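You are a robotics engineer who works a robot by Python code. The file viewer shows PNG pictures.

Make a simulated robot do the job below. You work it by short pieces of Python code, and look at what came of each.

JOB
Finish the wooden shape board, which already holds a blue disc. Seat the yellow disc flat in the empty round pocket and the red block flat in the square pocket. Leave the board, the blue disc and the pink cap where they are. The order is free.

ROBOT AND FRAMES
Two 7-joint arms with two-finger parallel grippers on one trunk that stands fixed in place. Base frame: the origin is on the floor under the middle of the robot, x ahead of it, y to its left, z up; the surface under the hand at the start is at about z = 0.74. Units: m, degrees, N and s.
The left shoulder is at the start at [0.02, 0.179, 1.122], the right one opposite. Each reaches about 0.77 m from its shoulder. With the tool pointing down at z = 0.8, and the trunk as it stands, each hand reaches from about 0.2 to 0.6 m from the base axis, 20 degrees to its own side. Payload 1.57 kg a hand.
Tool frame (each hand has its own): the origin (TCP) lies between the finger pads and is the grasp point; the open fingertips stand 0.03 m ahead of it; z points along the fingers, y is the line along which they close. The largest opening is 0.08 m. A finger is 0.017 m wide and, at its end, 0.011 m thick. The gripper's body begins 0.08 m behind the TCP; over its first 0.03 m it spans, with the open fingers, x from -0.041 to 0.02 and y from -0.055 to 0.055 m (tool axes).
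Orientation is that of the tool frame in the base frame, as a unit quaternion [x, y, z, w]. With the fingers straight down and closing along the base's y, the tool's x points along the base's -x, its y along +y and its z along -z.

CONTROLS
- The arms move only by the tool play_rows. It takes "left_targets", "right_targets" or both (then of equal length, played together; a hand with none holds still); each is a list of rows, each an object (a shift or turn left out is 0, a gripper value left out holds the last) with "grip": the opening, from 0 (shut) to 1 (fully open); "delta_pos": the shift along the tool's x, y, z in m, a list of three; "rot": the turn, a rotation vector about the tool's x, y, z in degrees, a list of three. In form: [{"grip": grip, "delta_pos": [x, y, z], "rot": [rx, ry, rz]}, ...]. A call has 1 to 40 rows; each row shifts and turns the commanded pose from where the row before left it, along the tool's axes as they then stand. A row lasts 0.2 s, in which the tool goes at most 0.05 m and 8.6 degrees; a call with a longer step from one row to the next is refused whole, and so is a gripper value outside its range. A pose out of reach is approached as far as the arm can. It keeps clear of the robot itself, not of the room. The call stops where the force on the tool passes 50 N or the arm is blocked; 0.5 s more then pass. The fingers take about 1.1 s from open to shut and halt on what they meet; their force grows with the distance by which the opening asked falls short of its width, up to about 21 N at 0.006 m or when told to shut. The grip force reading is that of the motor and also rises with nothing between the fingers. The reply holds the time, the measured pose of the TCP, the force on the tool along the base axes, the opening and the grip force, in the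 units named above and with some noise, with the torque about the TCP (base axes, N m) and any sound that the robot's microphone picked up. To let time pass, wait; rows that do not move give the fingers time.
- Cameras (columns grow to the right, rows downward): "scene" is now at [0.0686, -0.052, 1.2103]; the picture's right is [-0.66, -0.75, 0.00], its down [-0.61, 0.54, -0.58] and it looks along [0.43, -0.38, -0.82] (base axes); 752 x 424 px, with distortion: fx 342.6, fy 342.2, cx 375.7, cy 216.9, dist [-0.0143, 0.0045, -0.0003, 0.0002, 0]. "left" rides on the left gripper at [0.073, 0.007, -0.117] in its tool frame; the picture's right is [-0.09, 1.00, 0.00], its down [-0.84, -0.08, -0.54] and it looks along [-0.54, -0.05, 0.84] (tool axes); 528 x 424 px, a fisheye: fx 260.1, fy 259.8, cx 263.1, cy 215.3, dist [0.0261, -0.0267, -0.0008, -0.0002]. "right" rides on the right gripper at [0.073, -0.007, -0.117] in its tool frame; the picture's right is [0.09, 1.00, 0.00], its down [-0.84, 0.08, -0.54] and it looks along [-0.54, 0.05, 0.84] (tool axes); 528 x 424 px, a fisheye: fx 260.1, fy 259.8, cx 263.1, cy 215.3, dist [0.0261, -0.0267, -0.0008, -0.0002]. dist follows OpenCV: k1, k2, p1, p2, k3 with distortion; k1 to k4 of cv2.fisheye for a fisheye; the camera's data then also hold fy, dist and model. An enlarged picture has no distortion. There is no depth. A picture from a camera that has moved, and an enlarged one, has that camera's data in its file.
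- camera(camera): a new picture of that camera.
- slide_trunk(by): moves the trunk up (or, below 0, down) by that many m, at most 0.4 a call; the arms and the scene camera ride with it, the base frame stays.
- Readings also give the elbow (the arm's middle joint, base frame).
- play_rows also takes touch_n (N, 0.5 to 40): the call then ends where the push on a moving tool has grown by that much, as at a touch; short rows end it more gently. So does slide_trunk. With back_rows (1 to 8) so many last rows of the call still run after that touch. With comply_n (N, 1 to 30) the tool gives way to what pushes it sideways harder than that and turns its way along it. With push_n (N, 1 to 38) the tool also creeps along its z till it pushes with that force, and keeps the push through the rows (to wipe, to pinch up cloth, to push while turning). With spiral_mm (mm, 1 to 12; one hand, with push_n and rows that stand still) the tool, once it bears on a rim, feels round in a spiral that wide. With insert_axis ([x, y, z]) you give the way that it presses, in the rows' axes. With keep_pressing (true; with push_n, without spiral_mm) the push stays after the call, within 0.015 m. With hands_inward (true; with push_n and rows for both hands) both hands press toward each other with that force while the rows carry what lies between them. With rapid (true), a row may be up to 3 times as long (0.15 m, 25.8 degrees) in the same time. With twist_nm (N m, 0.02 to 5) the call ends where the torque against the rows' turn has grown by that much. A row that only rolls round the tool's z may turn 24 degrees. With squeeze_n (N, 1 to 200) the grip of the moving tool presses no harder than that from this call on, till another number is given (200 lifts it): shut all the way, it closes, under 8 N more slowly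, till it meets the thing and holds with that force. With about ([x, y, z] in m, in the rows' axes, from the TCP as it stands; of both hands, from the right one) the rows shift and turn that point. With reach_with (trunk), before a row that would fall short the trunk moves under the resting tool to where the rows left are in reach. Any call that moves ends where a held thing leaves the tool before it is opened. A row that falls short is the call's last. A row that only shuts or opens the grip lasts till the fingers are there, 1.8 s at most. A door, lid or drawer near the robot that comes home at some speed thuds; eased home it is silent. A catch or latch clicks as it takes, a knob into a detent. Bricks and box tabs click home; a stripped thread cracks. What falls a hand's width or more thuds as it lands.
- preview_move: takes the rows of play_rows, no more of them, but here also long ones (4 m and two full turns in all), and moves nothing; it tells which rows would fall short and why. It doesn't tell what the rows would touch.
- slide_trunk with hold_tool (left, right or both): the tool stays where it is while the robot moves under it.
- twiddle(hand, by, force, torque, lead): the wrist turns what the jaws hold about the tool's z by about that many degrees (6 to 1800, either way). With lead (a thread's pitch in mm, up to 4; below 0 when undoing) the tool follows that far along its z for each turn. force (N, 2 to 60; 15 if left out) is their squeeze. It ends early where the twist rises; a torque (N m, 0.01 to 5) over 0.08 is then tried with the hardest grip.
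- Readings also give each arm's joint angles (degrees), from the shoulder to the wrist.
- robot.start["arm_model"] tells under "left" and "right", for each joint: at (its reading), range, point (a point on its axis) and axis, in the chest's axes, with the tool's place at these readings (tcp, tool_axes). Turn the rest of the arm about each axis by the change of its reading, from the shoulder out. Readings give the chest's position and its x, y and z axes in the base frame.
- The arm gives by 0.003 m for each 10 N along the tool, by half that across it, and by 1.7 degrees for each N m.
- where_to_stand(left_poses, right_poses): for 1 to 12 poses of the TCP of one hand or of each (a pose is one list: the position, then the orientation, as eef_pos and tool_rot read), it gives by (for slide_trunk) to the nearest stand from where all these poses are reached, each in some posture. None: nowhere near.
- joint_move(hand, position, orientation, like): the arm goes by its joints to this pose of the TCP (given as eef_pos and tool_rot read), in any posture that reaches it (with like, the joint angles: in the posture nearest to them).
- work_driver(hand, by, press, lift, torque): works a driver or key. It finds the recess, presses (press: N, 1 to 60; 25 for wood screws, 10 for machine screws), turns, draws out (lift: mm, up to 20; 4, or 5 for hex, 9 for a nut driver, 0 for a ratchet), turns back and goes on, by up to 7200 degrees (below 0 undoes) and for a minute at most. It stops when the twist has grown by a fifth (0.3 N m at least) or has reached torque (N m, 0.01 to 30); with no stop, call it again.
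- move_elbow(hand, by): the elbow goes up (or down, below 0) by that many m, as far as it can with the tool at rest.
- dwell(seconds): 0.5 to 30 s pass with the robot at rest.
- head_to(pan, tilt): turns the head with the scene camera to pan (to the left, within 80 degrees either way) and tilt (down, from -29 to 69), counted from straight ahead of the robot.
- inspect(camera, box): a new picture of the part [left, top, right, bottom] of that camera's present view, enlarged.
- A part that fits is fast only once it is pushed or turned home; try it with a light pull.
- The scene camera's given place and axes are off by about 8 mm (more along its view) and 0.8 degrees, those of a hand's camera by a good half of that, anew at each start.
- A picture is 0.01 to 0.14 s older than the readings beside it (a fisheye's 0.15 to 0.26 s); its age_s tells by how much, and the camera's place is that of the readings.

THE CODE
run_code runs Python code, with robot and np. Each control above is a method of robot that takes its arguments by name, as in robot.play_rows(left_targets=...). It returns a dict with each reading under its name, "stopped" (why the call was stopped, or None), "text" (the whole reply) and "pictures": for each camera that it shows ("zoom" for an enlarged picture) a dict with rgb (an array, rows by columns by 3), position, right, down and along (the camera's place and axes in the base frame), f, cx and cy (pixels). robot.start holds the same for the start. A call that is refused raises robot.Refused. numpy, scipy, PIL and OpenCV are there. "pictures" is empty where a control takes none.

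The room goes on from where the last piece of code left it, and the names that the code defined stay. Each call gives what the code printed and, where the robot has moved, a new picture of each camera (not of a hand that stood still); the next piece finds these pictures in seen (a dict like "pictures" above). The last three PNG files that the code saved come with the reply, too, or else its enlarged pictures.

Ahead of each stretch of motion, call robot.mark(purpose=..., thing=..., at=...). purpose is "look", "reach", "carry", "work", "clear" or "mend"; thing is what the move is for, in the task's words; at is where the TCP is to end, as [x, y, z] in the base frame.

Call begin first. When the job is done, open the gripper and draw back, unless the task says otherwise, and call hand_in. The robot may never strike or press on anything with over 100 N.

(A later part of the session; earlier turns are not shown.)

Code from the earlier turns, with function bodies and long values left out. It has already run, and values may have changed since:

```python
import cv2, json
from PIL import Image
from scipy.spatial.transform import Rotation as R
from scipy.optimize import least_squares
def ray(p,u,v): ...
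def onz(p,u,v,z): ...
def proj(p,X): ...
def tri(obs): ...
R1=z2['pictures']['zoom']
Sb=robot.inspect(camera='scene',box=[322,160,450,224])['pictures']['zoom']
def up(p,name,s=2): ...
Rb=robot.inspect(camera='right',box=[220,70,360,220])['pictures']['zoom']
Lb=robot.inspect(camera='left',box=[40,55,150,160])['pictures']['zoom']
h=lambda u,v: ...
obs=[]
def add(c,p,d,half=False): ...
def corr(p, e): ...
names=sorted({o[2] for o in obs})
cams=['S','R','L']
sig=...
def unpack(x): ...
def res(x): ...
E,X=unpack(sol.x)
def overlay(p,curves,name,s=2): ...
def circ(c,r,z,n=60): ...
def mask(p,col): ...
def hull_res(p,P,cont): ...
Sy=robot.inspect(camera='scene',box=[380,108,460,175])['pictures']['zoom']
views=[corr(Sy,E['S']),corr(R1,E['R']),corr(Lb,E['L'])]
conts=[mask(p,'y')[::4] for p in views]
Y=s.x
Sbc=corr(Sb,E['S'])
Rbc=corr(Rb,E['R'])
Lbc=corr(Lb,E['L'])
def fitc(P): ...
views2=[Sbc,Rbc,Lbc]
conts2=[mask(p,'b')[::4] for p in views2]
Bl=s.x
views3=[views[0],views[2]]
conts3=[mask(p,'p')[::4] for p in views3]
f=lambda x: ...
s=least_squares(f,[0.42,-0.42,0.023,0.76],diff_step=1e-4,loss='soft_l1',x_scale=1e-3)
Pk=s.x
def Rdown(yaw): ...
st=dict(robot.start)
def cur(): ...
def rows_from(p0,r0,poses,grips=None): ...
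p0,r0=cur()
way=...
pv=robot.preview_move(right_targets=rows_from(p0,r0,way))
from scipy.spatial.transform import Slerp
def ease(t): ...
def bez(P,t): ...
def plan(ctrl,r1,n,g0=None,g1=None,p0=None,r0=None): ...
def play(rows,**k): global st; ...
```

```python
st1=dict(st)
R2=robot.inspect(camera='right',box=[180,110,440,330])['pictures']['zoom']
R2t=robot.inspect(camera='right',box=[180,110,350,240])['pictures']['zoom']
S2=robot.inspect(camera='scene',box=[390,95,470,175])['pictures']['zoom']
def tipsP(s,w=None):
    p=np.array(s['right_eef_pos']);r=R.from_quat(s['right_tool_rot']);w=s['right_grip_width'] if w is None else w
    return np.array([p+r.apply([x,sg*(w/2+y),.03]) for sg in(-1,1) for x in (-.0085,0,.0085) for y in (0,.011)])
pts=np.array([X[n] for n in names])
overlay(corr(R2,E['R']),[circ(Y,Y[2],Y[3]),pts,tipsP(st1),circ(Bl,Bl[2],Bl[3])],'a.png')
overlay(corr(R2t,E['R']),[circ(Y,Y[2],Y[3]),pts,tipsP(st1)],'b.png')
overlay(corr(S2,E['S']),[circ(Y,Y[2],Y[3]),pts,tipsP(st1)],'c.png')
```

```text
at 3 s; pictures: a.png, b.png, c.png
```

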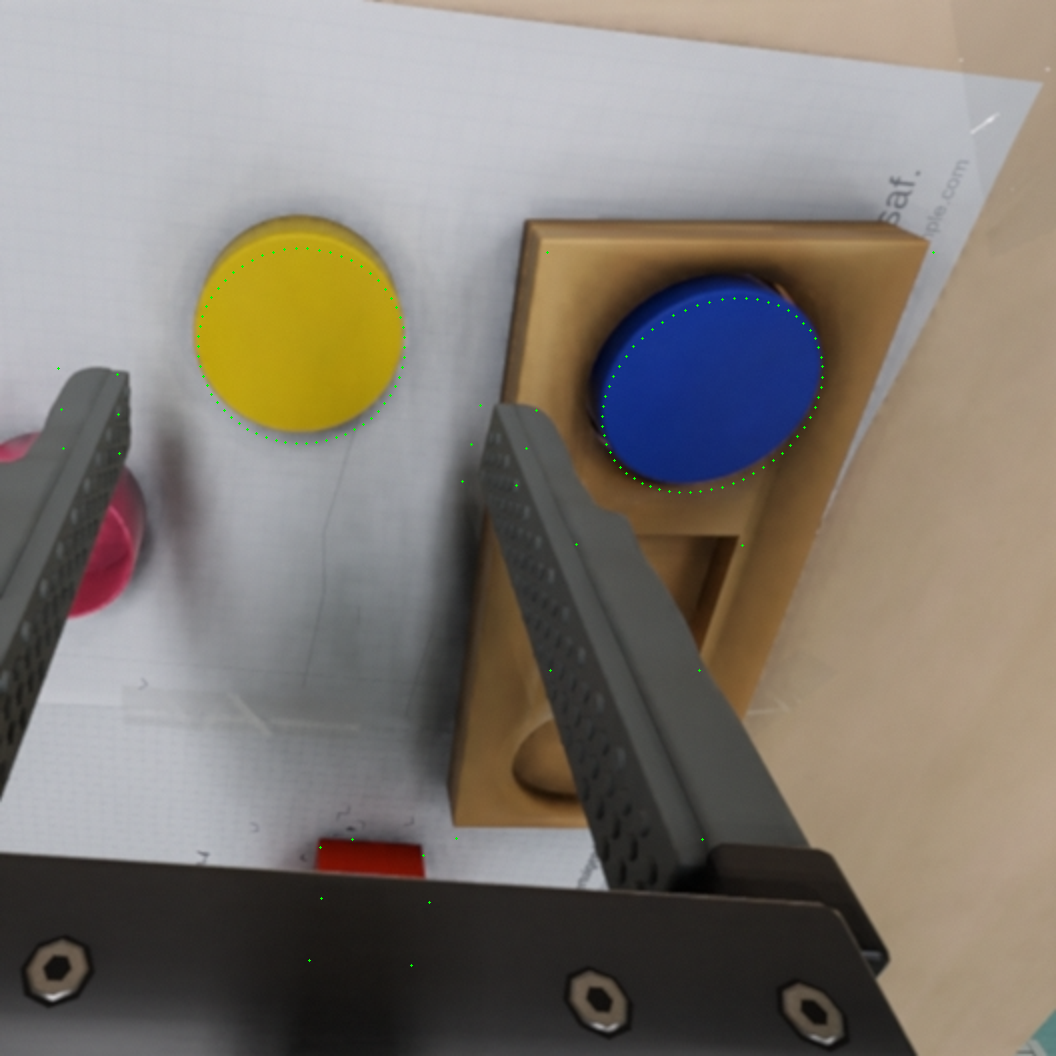

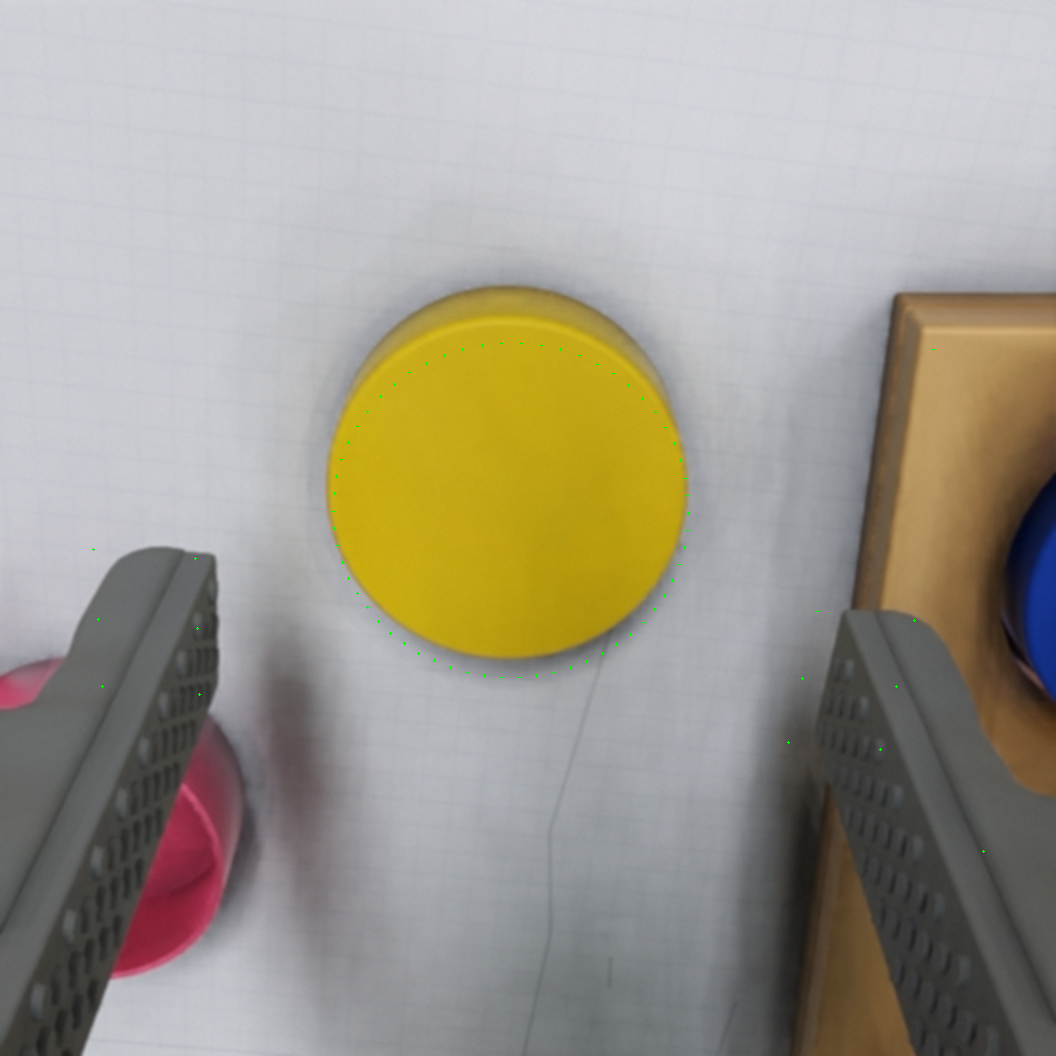

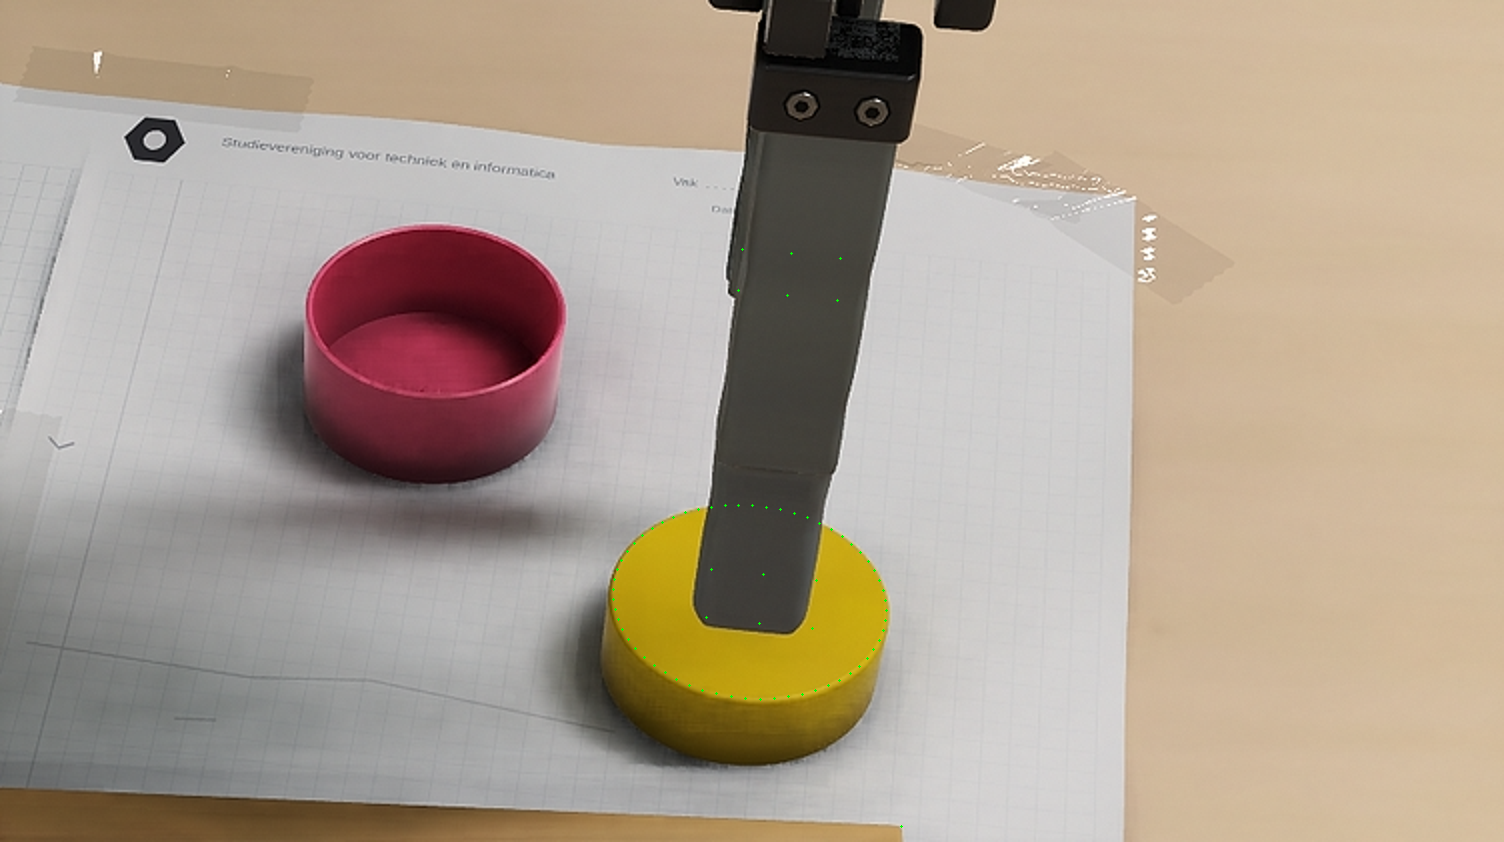

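```python
add('R',R2,dict(br=(540,238),fr=(931,240),bl=(454,826),sq3=(739,535),mark=(351,829),r2b=(320,839),r3b=(422,846)),True)
circ_obs=[] # (cam,pic,name,pts)
def addc(c,p,n,pts,half=False): circ_obs.append((c,p,n,np.array([h(*q) if half else q for q in pts],float)))
addc('S',Sb,'round',[(59,195),(240,186),(155,118),(145,256),(90,136),(215,140),(85,240),(215,232)])
addc('R',Rb,'round',[(578,855),(700,746),(796,820),(660,936),(615,777),(765,767),(600,910)],True)
addc('L',Lb,'round',[(778,740),(830,694),(932,805),(885,854),(900,730),(810,815)],True)
addc('R',R2,'round',[(511,768),(530,730),(560,799),(525,791)],True)
addc('R',R2t,'yel',[(507,316),(327,485),(688,490),(507,659),(400,623),(620,622),(400,352),(620,362)],True)
addc('S',Sy,'yel',[(862,435),(708,545),(1042,565),(890,672),(760,462),(980,472),(760,632),(1000,641)],True)
addc('L',Lb,'yel',[(239,680),(280,637),(412,762),(372,797),(300,768),(360,676)],True)
tool_obs=[]
w=st1['right_grip_width']
def addt(c,p,s,loc,uv,sg): tool_obs.append((c,p,np.array(s['right_eef_pos'])+R.from_quat(s['right_tool_rot']).apply(loc),np.array(h(*uv)),sg))
addt('R',R2t,st1,[.0085,-w/2,.03],(215,555),3)
addt('R',R2t,st1,[.0085,w/2,.03],(848,611),3)
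addt('S',S2,st1,[0,w/2+.010,.03],(749,630),3)
def bundle(verbose=True):
    global E,X,names,CI,VE
    names=sorted({o[2] for o in obs})
    vk=lambda c,p:(c,)+tuple(np.round(p['position'],3))
    vks=sorted({vk(o[0],o[1]) for o in obs+circ_obs+tool_obs if o[0]=='R'})
    n0=18+3*len(names)
    def un(x):
        E,X=unpack(x);CI={'round':x[n0:n0+3],'yel':x[n0+3:n0+7]}
        VE={k:x[n0+7+6*i:n0+13+6*i] for i,k in enumerate(vks)}
        return E,X,CI,VE
    def rs(x):
        E,X,CI,VE=un(x);r=[];cache={}
        def cc(c,p):
            if id(p) not in cache: cache[id(p)]=corr(p,E[c]+VE.get(vk(c,p),0))
            return cache[id(p)]
        for c,p,n,u,v in obs: r+=list((proj(cc(c,p),X[n])[0]-[u,v])/1.0)
        for c in cams: r+=list(E[c]/sig[c])
        for k in vks: r+=list(VE[k]/np.array([.0004]*3+[.0012]*3))
        top=['bl','br','fr','fl','sq1','sq2','sq3','sq4'];zm=np.mean([X[n][2] for n in top])
        r+=[(X[n][2]-zm)/.0002 for n in top]
        for c,p,n,pts in circ_obs:
            z=zm if n=='round' else CI[n][3];q=cc(c,p)
            for u,v in pts:
                P=onz(q,u,v,z);r.append((np.hypot(*(P[:2]-CI[n][:2]))-CI[n][2])/.0005)
        for c,p,P,uv,sg in tool_obs: r+=list((proj(cc(c,p),P)[0]-uv)/sg)
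        return np.array(r)
    x0=np.r_[np.concatenate([E[c] for c in cams]),np.concatenate([X[n] if n in X else tri([(o[1],o[3],o[4]) for o in obs if o[2]==n])[0] for n in names]),[.3836,-.2537,.026],Y,np.zeros(6*len(vks))]
    s=least_squares(rs,x0,x_scale=1e-3,loss='soft_l1',f_scale=2.)
    E,X,CI,VE=un(s.x)
    print(s.cost,len(s.fun),E,CI,'tool res',s.fun[-2*len(tool_obs):]);print(list(VE.values()))
    for n in names:print(n,X[n])
    for a,b in [('bl','br'),('br','fr'),('sq1','sq2'),('sq2','sq3'),('sq3','sq4'),('sq4','sq1'),('r1','r2'),('r2','r3'),('r3','r4'),('r4','r1')]:
        d=X[b]-X[a];print(a,b,round(np.linalg.norm(d),4),round(np.degrees(np.arctan2(d[1],d[0])),1))
bundle()
overlay(corr(R2t,E['R']),[circ(CI['yel'],*CI['yel'][2:]),circ(CI['yel'],CI['yel'][2],X['mark'][2]),np.array([X[n] for n in names]),tipsP(st1)],'b.png')
overlay(corr(S2,E['S']),[circ(CI['yel'],*CI['yel'][2:]),circ(CI['yel'],CI['yel'][2],X['mark'][2]),tipsP(st1)],'c.png')
```

```text
66.21911473946965 185 {'S': array([-0.0034,  0.0059,  0.    , -0.0014, -0.0096,  0.0012]), 'R': array([-0.0022, -0.0026, -0.0053, -0.0014, -0.0015, -0.0016]), 'L': array([-0.0023,  0.0018,  0.0022, -0.0074,  0.0018,  0.001 ])} {'round': array([ 0.3856, -0.257 ,  0.026 ]), 'yel': array([ 0.3522, -0.4257,  0.0245,  0.7551])} tool res [ 1.6347  0.0991 -0.9937 -0.3945  0.1342 -1.062 ]
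[array([ 0.    , -0.0002,  0.0001,  0.001 ,  0.0002, -0.0006]), array([-0.    ,  0.0001, -0.0002, -0.0011, -0.0003,  0.0005])]
bl [ 0.4395 -0.2632  0.7558]
br [ 0.2977 -0.4053  0.7558]
fl [ 0.3797 -0.2035  0.7557]
fr [ 0.2378 -0.3455  0.7557]
mark [ 0.481  -0.2695  0.7389]
r1 [ 0.524  -0.2485  0.7596]
r2 [ 0.4924 -0.2746  0.7602]
r2b [ 0.4925 -0.2746  0.7396]
r3 [ 0.4672 -0.2446  0.7593]
r3b [ 0.4672 -0.2444  0.7399]
r4 [ 0.4986 -0.2183  0.7595]
sq1 [ 0.3705 -0.3041  0.7558]
sq2 [ 0.3385 -0.3363  0.7558]
sq3 [ 0.3072 -0.3047  0.7558]
sq4 [ 0.3391 -0.2734  0.7558]
bl br 0.2007 -134.9
br fr 0.0847 135.0
sq1 sq2 0.0453 -134.8
sq2 sq3 0.0444 134.7
sq3 sq4 0.0447 44.5
sq4 sq1 0.0439 -44.4
r1 r2 0.041 -140.5
r2 r3 0.0392 129.9
r3 r4 0.0409 39.9
r4 r1 0.0395 -49.9
at 3 s; pictures: b.png, c.png
```

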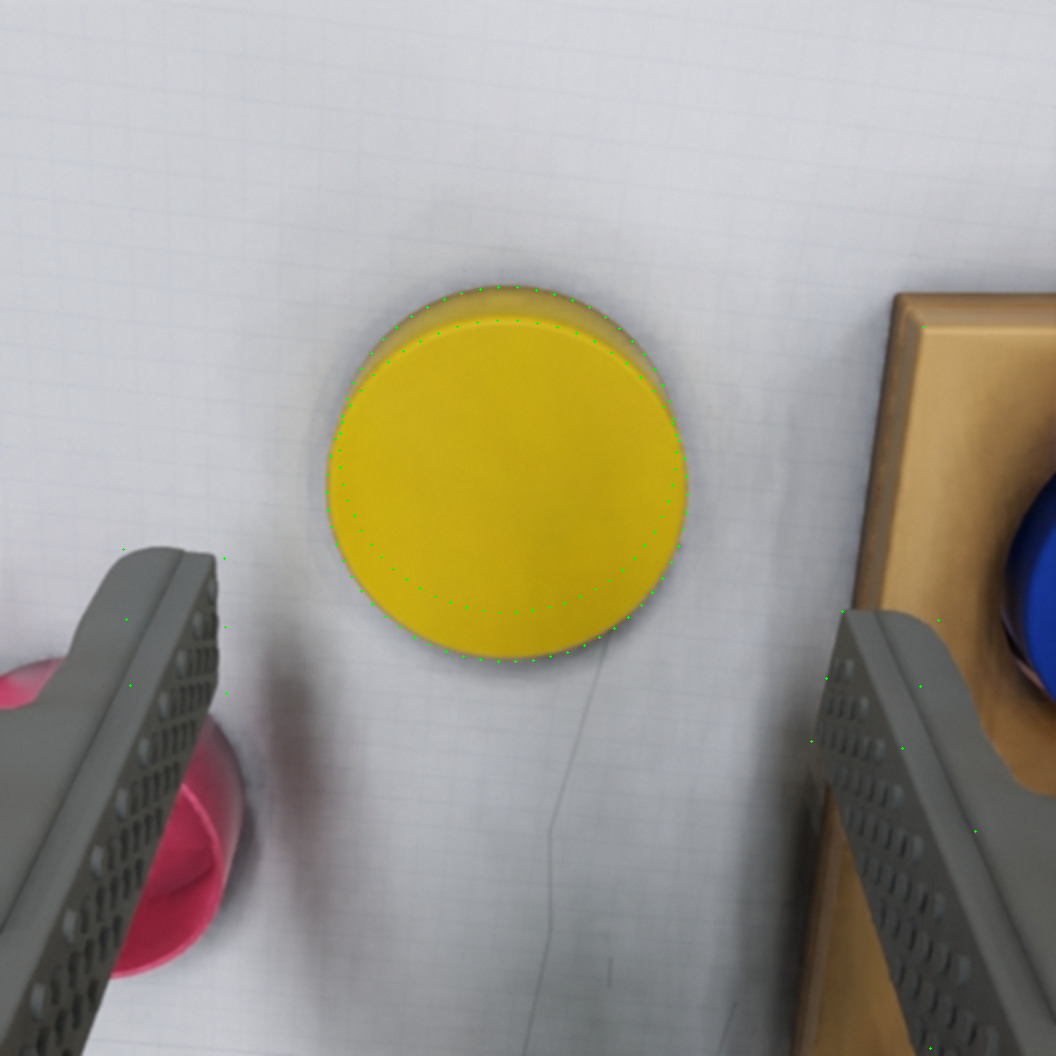

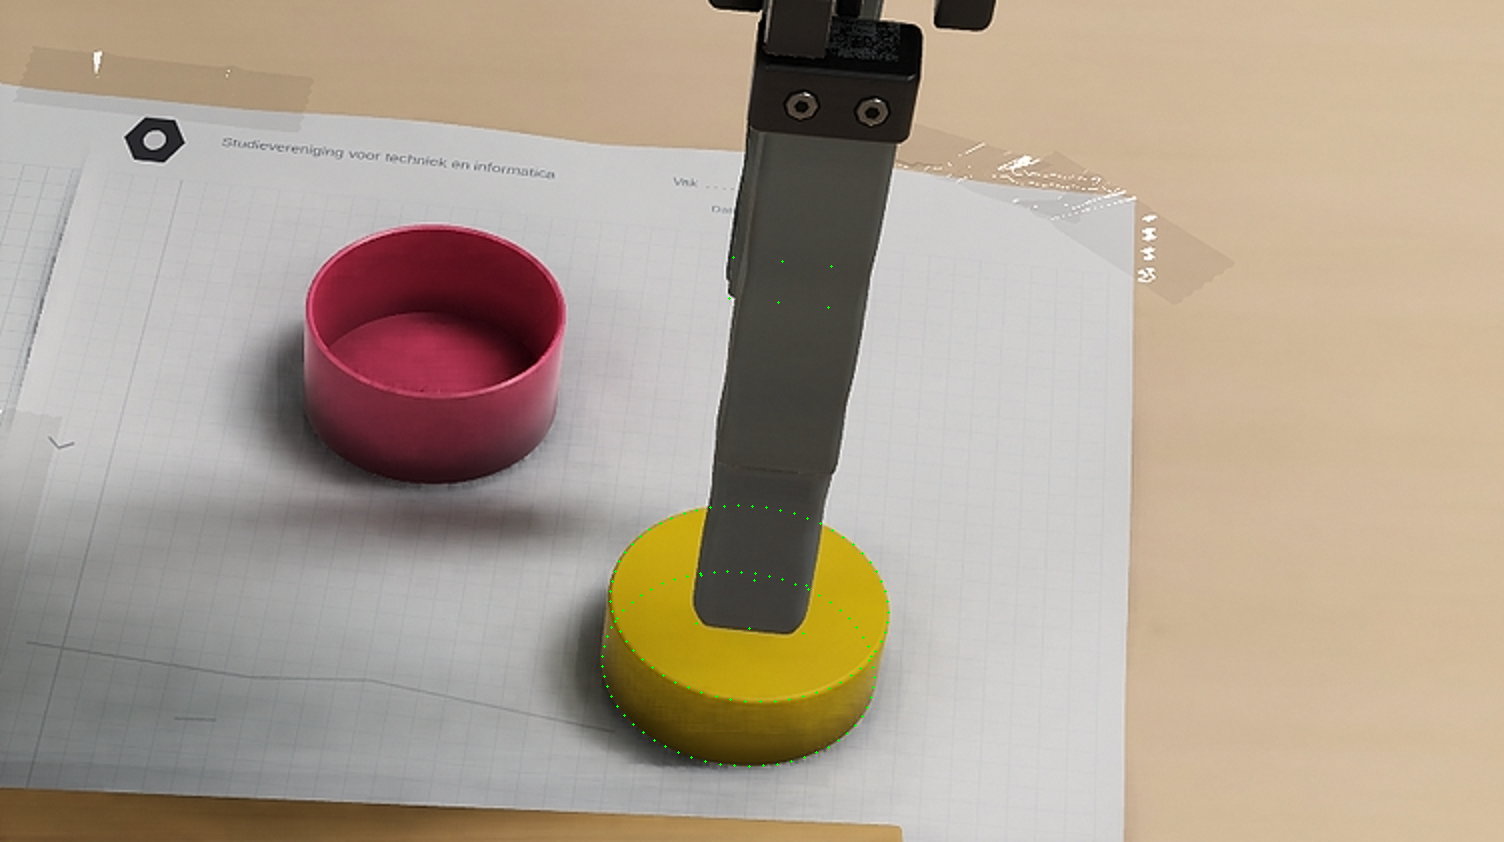

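```python
tgt=np.array([.3521,-.4256,.7785])
robot.mark(purpose='reach',thing='yellow disc',at=list(tgt))
rows=plan([[tgt[0],tgt[1],.81],tgt],Rdown(40),6,.85,.78)
r=play(rows)
```

```text
time: 4.3
left_eef_pos: [0.4016, -0.0116, 1.0309]
left_tool_rot: [-0.001, 1.0, 0.0, 0.0]
left_force: [-0.1, -0.5, -0.7]
left_torque: [0.01, 0.02, -0.01]
left_grip_width: 0.08
left_gripper_force: 0.0
left_joint angles: [88.8, 12.2, -64.6, 88.0, 87.7, -115.1, 75.0]
left_elbow: [0.3096, 0.2155, 1.1284]
right_eef_pos: [0.3514, -0.4242, 0.7794]
right_tool_rot: [-0.345, 0.939, 0.002, 0.002]
right_force: [1.7, 0.1, 0.3]
right_torque: [0.02, 0.02, -0.01]
right_grip_width: 0.0627
right_gripper_force: 0.2
right_joint angles: [23.2, 70.8, -32.2, 90.6, 72.5, -82.6, -29.6]
right_elbow: [0.0857, -0.4508, 1.0301]
right joints allow a turn about the tool's z of: [220.0, -140.0]
trunk travel left (down, up): [-0.175, 0.395]
chest position: [-0.0001, 0.0008, 1.1224]
chest axes: [[1.0, 0.0, 0.0], [0.0, 1.0, 0.0], [0.0, 0.0, 1.0]]
head pan, tilt: [-41.6, 54.8]
at 4 s; pictures: scene, right
```

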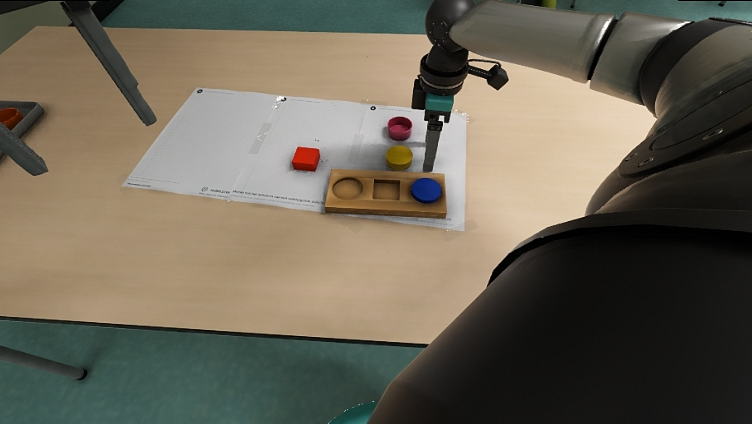

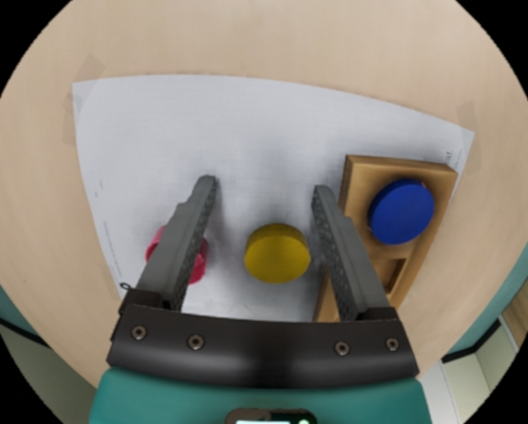

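```python
st2=dict(st)
R3=robot.inspect(camera='right',box=[190,140,470,330])['pictures']['zoom']
R3t=robot.inspect(camera='right',box=[190,165,350,305])['pictures']['zoom']
S3=robot.inspect(camera='scene',box=[365,110,465,190])['pictures']['zoom']
pts=np.array([X[n] for n in names])
overlay(corr(R3,E['R']),[pts,tipsP(st2)],'a.png')
overlay(corr(R3t,E['R']),[pts,tipsP(st2)],'b.png')
overlay(corr(S3,E['S']),[pts,tipsP(st2)],'c.png')
views=[corr(S3,E['S']),corr(R3t,E['R'])]
conts=[mask(p,'y')[::4] for p in views]
f=lambda x:np.concatenate([hull_res(p,np.r_[circ(x,x[2],x[3],120),circ(x,x[2],0.7392,120)],c) for p,c in zip(views,conts)])
s=least_squares(f,[0.385,-0.39,0.0245,0.755],diff_step=1e-4,loss='soft_l1',x_scale=1e-3);Y2=s.x;print('yellow',Y2,np.std(s.fun))
```

```text
yellow [ 0.386  -0.3789  0.024   0.756 ] 1.8911875067286075
at 4 s; pictures: a.png, b.png, c.png
```

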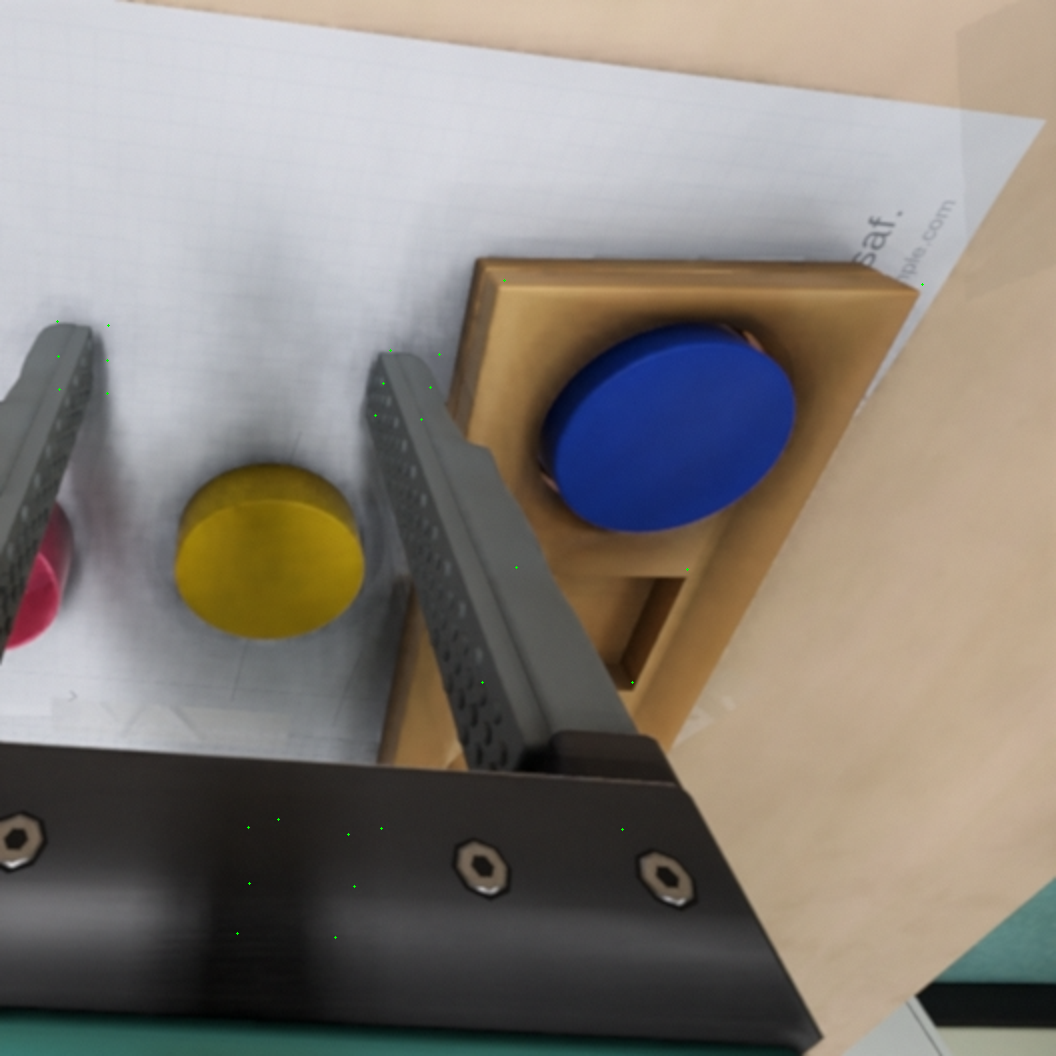

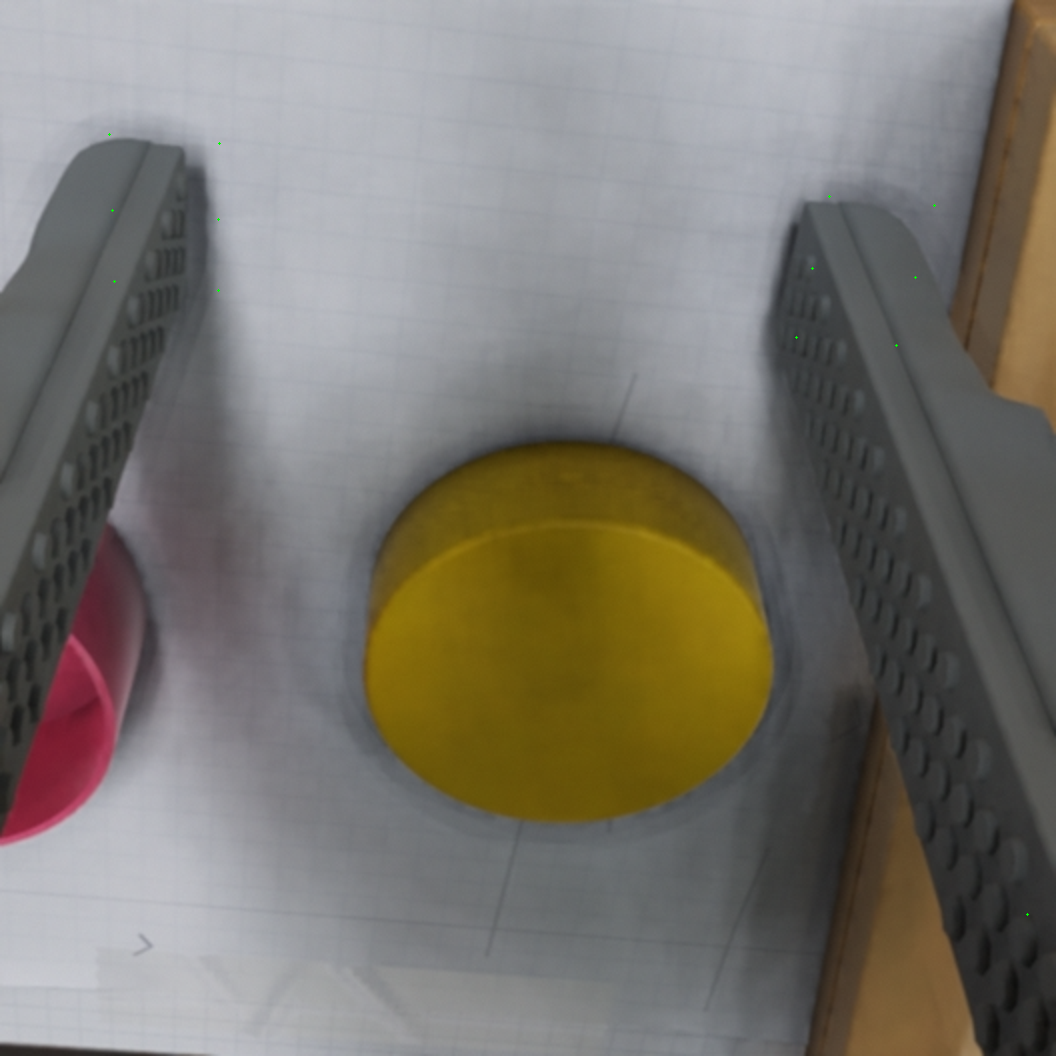

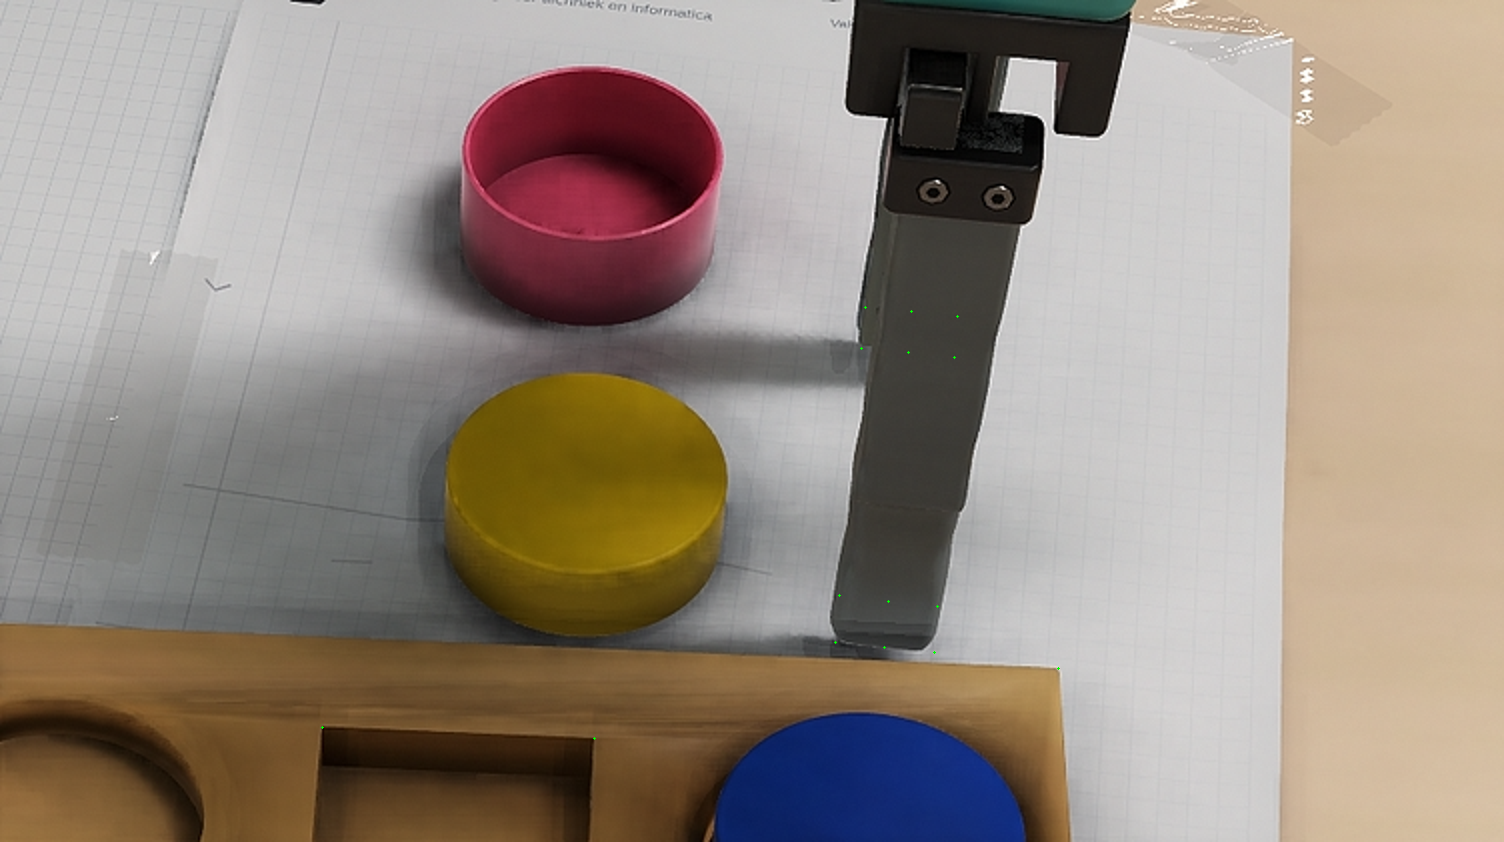

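```python
def Bm(p):
    B=np.stack([p['right'],p['down'],p['along']],1);U,_,Vt=np.linalg.svd(B);return U@Vt
p=robot.start['pictures']['right'];rt=R.from_quat(robot.start['right_tool_rot'])
Tc=rt.inv().apply(p['position']-np.array(robot.start['right_eef_pos']));Rc=rt.inv()*R.from_matrix(Bm(p))
print(Tc)
def toolfrom(p):
    r=R.from_matrix(Bm(p))*Rc.inv();return p['position']-r.apply(Tc),r
for nm,p in [('R2',R2),('seen',seen['right']),('R3',R3),('R3t',R3t)]:
    a,b=toolfrom(p);print(nm,a,(b*Rdown(40).inv()).as_rotvec(degrees=True),p['age_s'])
c=robot.camera(camera='right');print(c['text']);print(c.keys())
a,b=toolfrom(c['pictures']['right']);print(a,(b*Rdown(40).inv()).as_rotvec(degrees=True))
```

```text
[ 0.0732 -0.007  -0.118 ]
R2 [ 0.3506 -0.4219  0.8236] [-0.2496  0.0696 -0.0842] 0.239
seen [ 0.3528 -0.425   0.7776] [ 0.225  -0.2126  0.3389] 0.216
R3 [ 0.3528 -0.425   0.7776] [ 0.225  -0.2126  0.3389] 0.216
R3t [ 0.3528 -0.425   0.7776] [ 0.225  -0.2126  0.3389] 0.216
taken
dict_keys(['stopped', 'text', 'taken', 'pictures'])
[ 0.3528 -0.425   0.7776] [ 0.225  -0.2126  0.3389]
at 4 s; pictures: none, as the robot has not moved
```

```python
import inspect as _i
add('R',R3,dict(br=(497,288),fr=(919,292),sq3=(686,577),sq4=(633,690)),True)
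addc('R',R3t,'yel2',[(565,519),(364,668),(774,665),(560,823),(440,786),(690,791),(430,560),(700,557)],True)
addc('S',S3,'yel2',[(585,372),(446,480),(728,480),(585,573),(490,399),(685,403),(490,548),(685,547)],True)
Tn=np.array([.073,-.007,-.1177])
# tool frame of a right-camera view (nominal mount), so fingertips are fixed to the camera
def toolof(p,ve=np.zeros(6)):
    q=corr(p,ve);r=R.from_matrix(Bm(q))*Rc.inv();return q['position']-r.apply(Tn),r
w1=st1['right_grip_width'];w2=st2['right_grip_width']
tool_obs2=[('R',R2t,R2t,[.0085,-w1/2-.0005,.03],h(215,555),2),('R',R2t,R2t,[.0085,w1/2+.0005,.03],h(848,611),2),
 ('R',R3t,R3t,[.0085,-w2/2-.0005,.03],h(184,147),2),('R',R3t,R3t,[.0085,w2/2+.0005,.03],h(806,202),2),
 ('S',S2,R2t,[0,w1/2+.010,.03],h(749,630),2),('S',S3,R3t,[0,w2/2+.010,.03],h(881,647),2),('S',S3,R3t,[-.0085,-w2/2,.03],h(860,343),2),('S',S2,R2t,[-.0085,-w1/2,.03],h(731,296),2)]
vk=lambda c,p:(c,)+tuple(np.round(p['position'],4))
CI['yel2']=Y2.copy()
def bundle():
    global E,X,names,CI,VE
    names=sorted({o[2] for o in obs});cn=sorted({o[2] for o in circ_obs})
    vks=sorted({vk(o[0],o[1]) for o in obs+circ_obs+tool_obs2 if o[0]!='L'})
    n0=18+3*len(names);n1=n0+4*len(cn)
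    def un(x):
        E,X=unpack(x);CI={n:x[n0+4*i:n0+4*i+4] for i,n in enumerate(cn)}
        return E,X,CI,{k:x[n1+6*i:n1+6+6*i] for i,k in enumerate(vks)}
    def rs(x):
        E,X,CI,VE=un(x);r=[];cache={}
        def cc(c,p):
            if id(p) not in cache: cache[id(p)]=corr(p,E[c]+VE.get(vk(c,p),0))
            return cache[id(p)]
        for c,p,n,u,v in obs: r+=list((proj(cc(c,p),X[n])[0]-[u,v])/1.0)
        for c in cams: r+=list(E[c]/sig[c])
        for k in vks: r+=list(VE[k]/np.array([.0007]*3+[.003]*3))
        top=['bl','br','fr','fl','sq1','sq2','sq3','sq4'];zm=np.mean([X[n][2] for n in top])
        r+=[(X[n][2]-zm)/.0002 for n in top]+[(CI['round'][3]-zm)/.0001,(CI['yel'][3]-CI['yel2'][3])/.0001,(CI['yel'][2]-CI['yel2'][2])/.0001]
        for c,p,n,pts in circ_obs:
            q=cc(c,p)
            for u,v in pts:
                P=onz(q,u,v,CI[n][3]);r.append((np.hypot(*(P[:2]-CI[n][:2]))-CI[n][2])/.0004)
        for c,p,pr,loc,uv,sg in tool_obs2:
            a,b=toolof(pr,VE[vk('R',pr)]);r+=list((proj(cc(c,p),a+b.apply(loc))[0]-uv)/sg)
        return np.array(r)
    x0=np.r_[np.concatenate([E[c] for c in cams]),np.concatenate([X[n] if n in X else tri([(o[1],o[3],o[4]) for o in obs if o[2]==n])[0] for n in names]),np.concatenate([np.r_[CI[n],.756][:4] for n in cn]),np.zeros(6*len(vks))]
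    s=least_squares(rs,x0,x_scale=1e-3,loss='soft_l1',f_scale=2.,max_nfev=25)
    E,X,CI,VE=un(s.x)
    print(s.cost,len(s.fun),E,CI,'tool res',s.fun[-2*len(tool_obs2):]);print(VE)
    for n in names:print(n,X[n])
bundle()
a,b=toolof(R3t,VE[vk('R',R3t)]);print('tool',a,(b*Rdown(40).inv()).as_rotvec(degrees=True))
print('disc top in tool',b.inv().apply(np.r_[CI['yel2'][:2],CI['yel2'][3]]-a))
nrm=np.array([1,-1])/2**.5;print('disc to board edge',(CI['yel2'][:2]-X['br'][:2])@nrm)
```

```text
86.51806356421885 246 {'S': array([-0.002 ,  0.0055,  0.0033, -0.0024, -0.0105, -0.0002]), 'R': array([-0.0006, -0.0036, -0.0037, -0.0006, -0.0034, -0.003 ]), 'L': array([-0.0036,  0.0003,  0.0037, -0.007 ,  0.0033,  0.0004])} {'round': array([ 0.3851, -0.2568,  0.0259,  0.755 ]), 'yel': array([ 0.3519, -0.4248,  0.0245,  0.7543]), 'yel2': array([ 0.3839, -0.379 ,  0.0245,  0.7543])} tool res [ 0.2544 -0.0961 -0.7352 -0.4986  0.3026  0.0929  0.2967 -0.215   0.148
 -0.7251  0.0485 -1.4227 -0.2578  0.3928 -0.2169  0.6547]
{('R', np.float64(0.23), np.float64(-0.3557), np.float64(1.0955)): array([-0.0001,  0.0001,  0.0003,  0.0005,  0.0003, -0.002 ]), ('R', np.float64(0.2991), np.float64(-0.4737), np.float64(0.9419)): array([-0.0002,  0.0005, -0.0004, -0.0042, -0.0007,  0.0006]), ('R', np.float64(0.3011), np.float64(-0.4782), np.float64(0.8952)): array([ 0.0006, -0.0003,  0.    ,  0.0016, -0.001 ,  0.0004]), ('S', np.float64(0.0685), np.float64(-0.052), np.float64(1.2109)): array([ 0.0001, -0.0001,  0.0002, -0.0005,  0.0005, -0.0001]), ('S', np.float64(0.0686), np.float64(-0.052), np.float64(1.2103)): array([-0.0001,  0.0003, -0.0002, -0.0001, -0.0011,  0.0004]), ('S', np.float64(0.0686), np.float64(-0.052), np.float64(1.2109)): array([-0.    , -0.0001,  0.    ,  0.0002, -0.0006, -0.0004])}
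bl [ 0.4387 -0.263   0.7552]
br [ 0.2978 -0.4047  0.755 ]
fl [ 0.379  -0.2036  0.7551]
fr [ 0.238  -0.3452  0.755 ]
mark [ 0.48   -0.2692  0.7383]
r1 [ 0.5227 -0.2482  0.7589]
r2 [ 0.4913 -0.2742  0.7595]
r2b [ 0.4915 -0.2741  0.7389]
r3 [ 0.4661 -0.2443  0.7587]
r3b [ 0.4662 -0.2442  0.7392]
r4 [ 0.4973 -0.2182  0.7588]
sq1 [ 0.37   -0.3037  0.7551]
sq2 [ 0.3382 -0.3358  0.7551]
sq3 [ 0.307  -0.3044  0.7552]
sq4 [ 0.3386 -0.2731  0.7552]
tool [ 0.352  -0.4251  0.7776] [ 0.1329 -0.1768  0.289 ]
disc top in tool [-0.054   0.0145  0.0235]
disc to board edge 0.04273701407750226
at 4 s; pictures: none, as the robot has not moved
```

```python
cmd=[np.array([.352,-.4251,.7776]),R.from_rotvec([.1,-.1,.25],degrees=True)*Rdown(40)]
def go(ctrl,r1,n,g0=None,g1=None,extra=[],**k):
    rows=plan(ctrl,r1,n,g0,g1,p0=cmd[0],r0=cmd[1])+extra
    global st
    r=robot.play_rows(right_targets=rows,**k);st=r
    cmd[0]=np.array(ctrl[-1],float);cmd[1]=r1
    show(r);return r
def show(r):
    print('\n'.join(l for l in r['text'].split('\n') if not l.startswith(('left','chest','trunk','head'))));print('stopped:',r['stopped'])
tgt=np.array([.3843,-.3794,.7776])
robot.mark(purpose='mend',thing='yellow disc',at=list(tgt))
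r=go([[.356,-.4195,.797],[tgt[0],tgt[1],.806],[tgt[0],tgt[1],.80],tgt],Rdown(42),9,.78,.70)
```

```text
time: 6.7
right_eef_pos: [0.384, -0.3797, 0.7794]
right_tool_rot: [-0.355, 0.935, 0.001, 0.002]
right_force: [0.7, 0.3, -0.7]
right_torque: [0.01, -0.02, 0.03]
right_grip_width: 0.0557
right_gripper_force: 0.1
right_joint angles: [30.7, 62.0, -35.0, 90.2, 66.4, -88.9, -25.9]
right_elbow: [0.1161, -0.4299, 1.0043]
right joints allow a turn about the tool's z of: [220.0, -150.0]
stopped: None
at 7 s; pictures: scene, right
```

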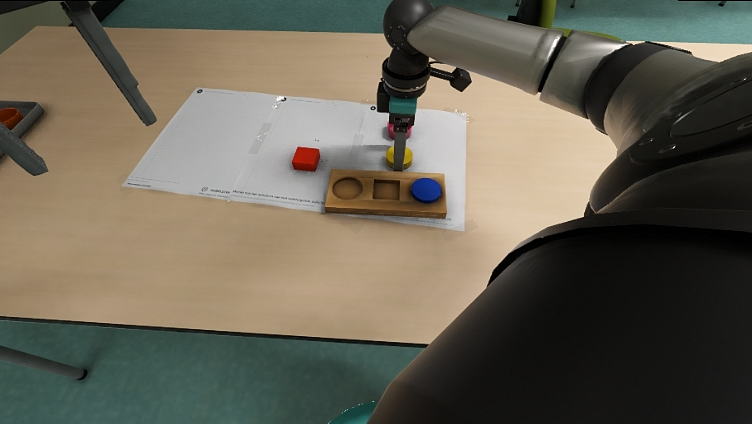

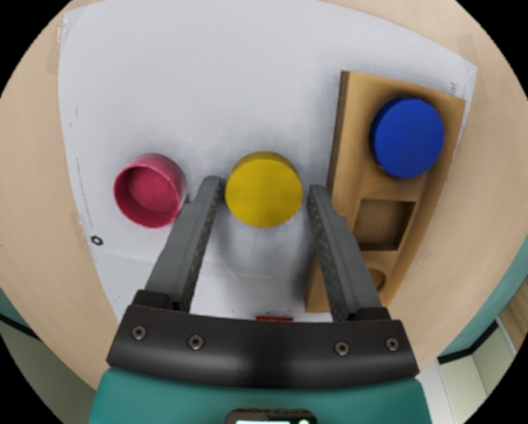

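```python
st3=dict(st)
R4t=robot.inspect(camera='right',box=[195,130,335,260])['pictures']['zoom']
R4=robot.inspect(camera='right',box=[280,60,480,320])['pictures']['zoom']
S4=robot.inspect(camera='scene',box=[365,125,435,185])['pictures']['zoom']
a,b=toolof(R4t);print(a,(b*Rdown(42).inv()).as_rotvec(degrees=True))
q=corr(R4t,E['R']);cont=mask(q,'y')[::4]
def discT(x,r=.0245,hh=.0158): # disc with top centre x in tool frame
    P=np.r_[circ(x,r,x[2],120),circ(x,r,x[2]+hh,120)];return a+b.apply(P)
s=least_squares(lambda x:hull_res(q,discT(x),cont),[0.001,0.001,.0235],diff_step=1e-2,x_scale=1e-3,loss='soft_l1');print(s.x,np.std(s.fun))
overlay(q,[discT(s.x)[::2]],'a.png');up(S4,'b.png')
overlay(corr(R4,E['R']),[np.array([X[n] for n in names])],'c.png')
```

```text
[ 0.3831 -0.3782  0.7777] [ 0.0439 -0.0974 -0.2569]
[-0.0014 -0.0004  0.0262] 3.16911618107798
at 7 s; pictures: a.png, b.png, c.png
```

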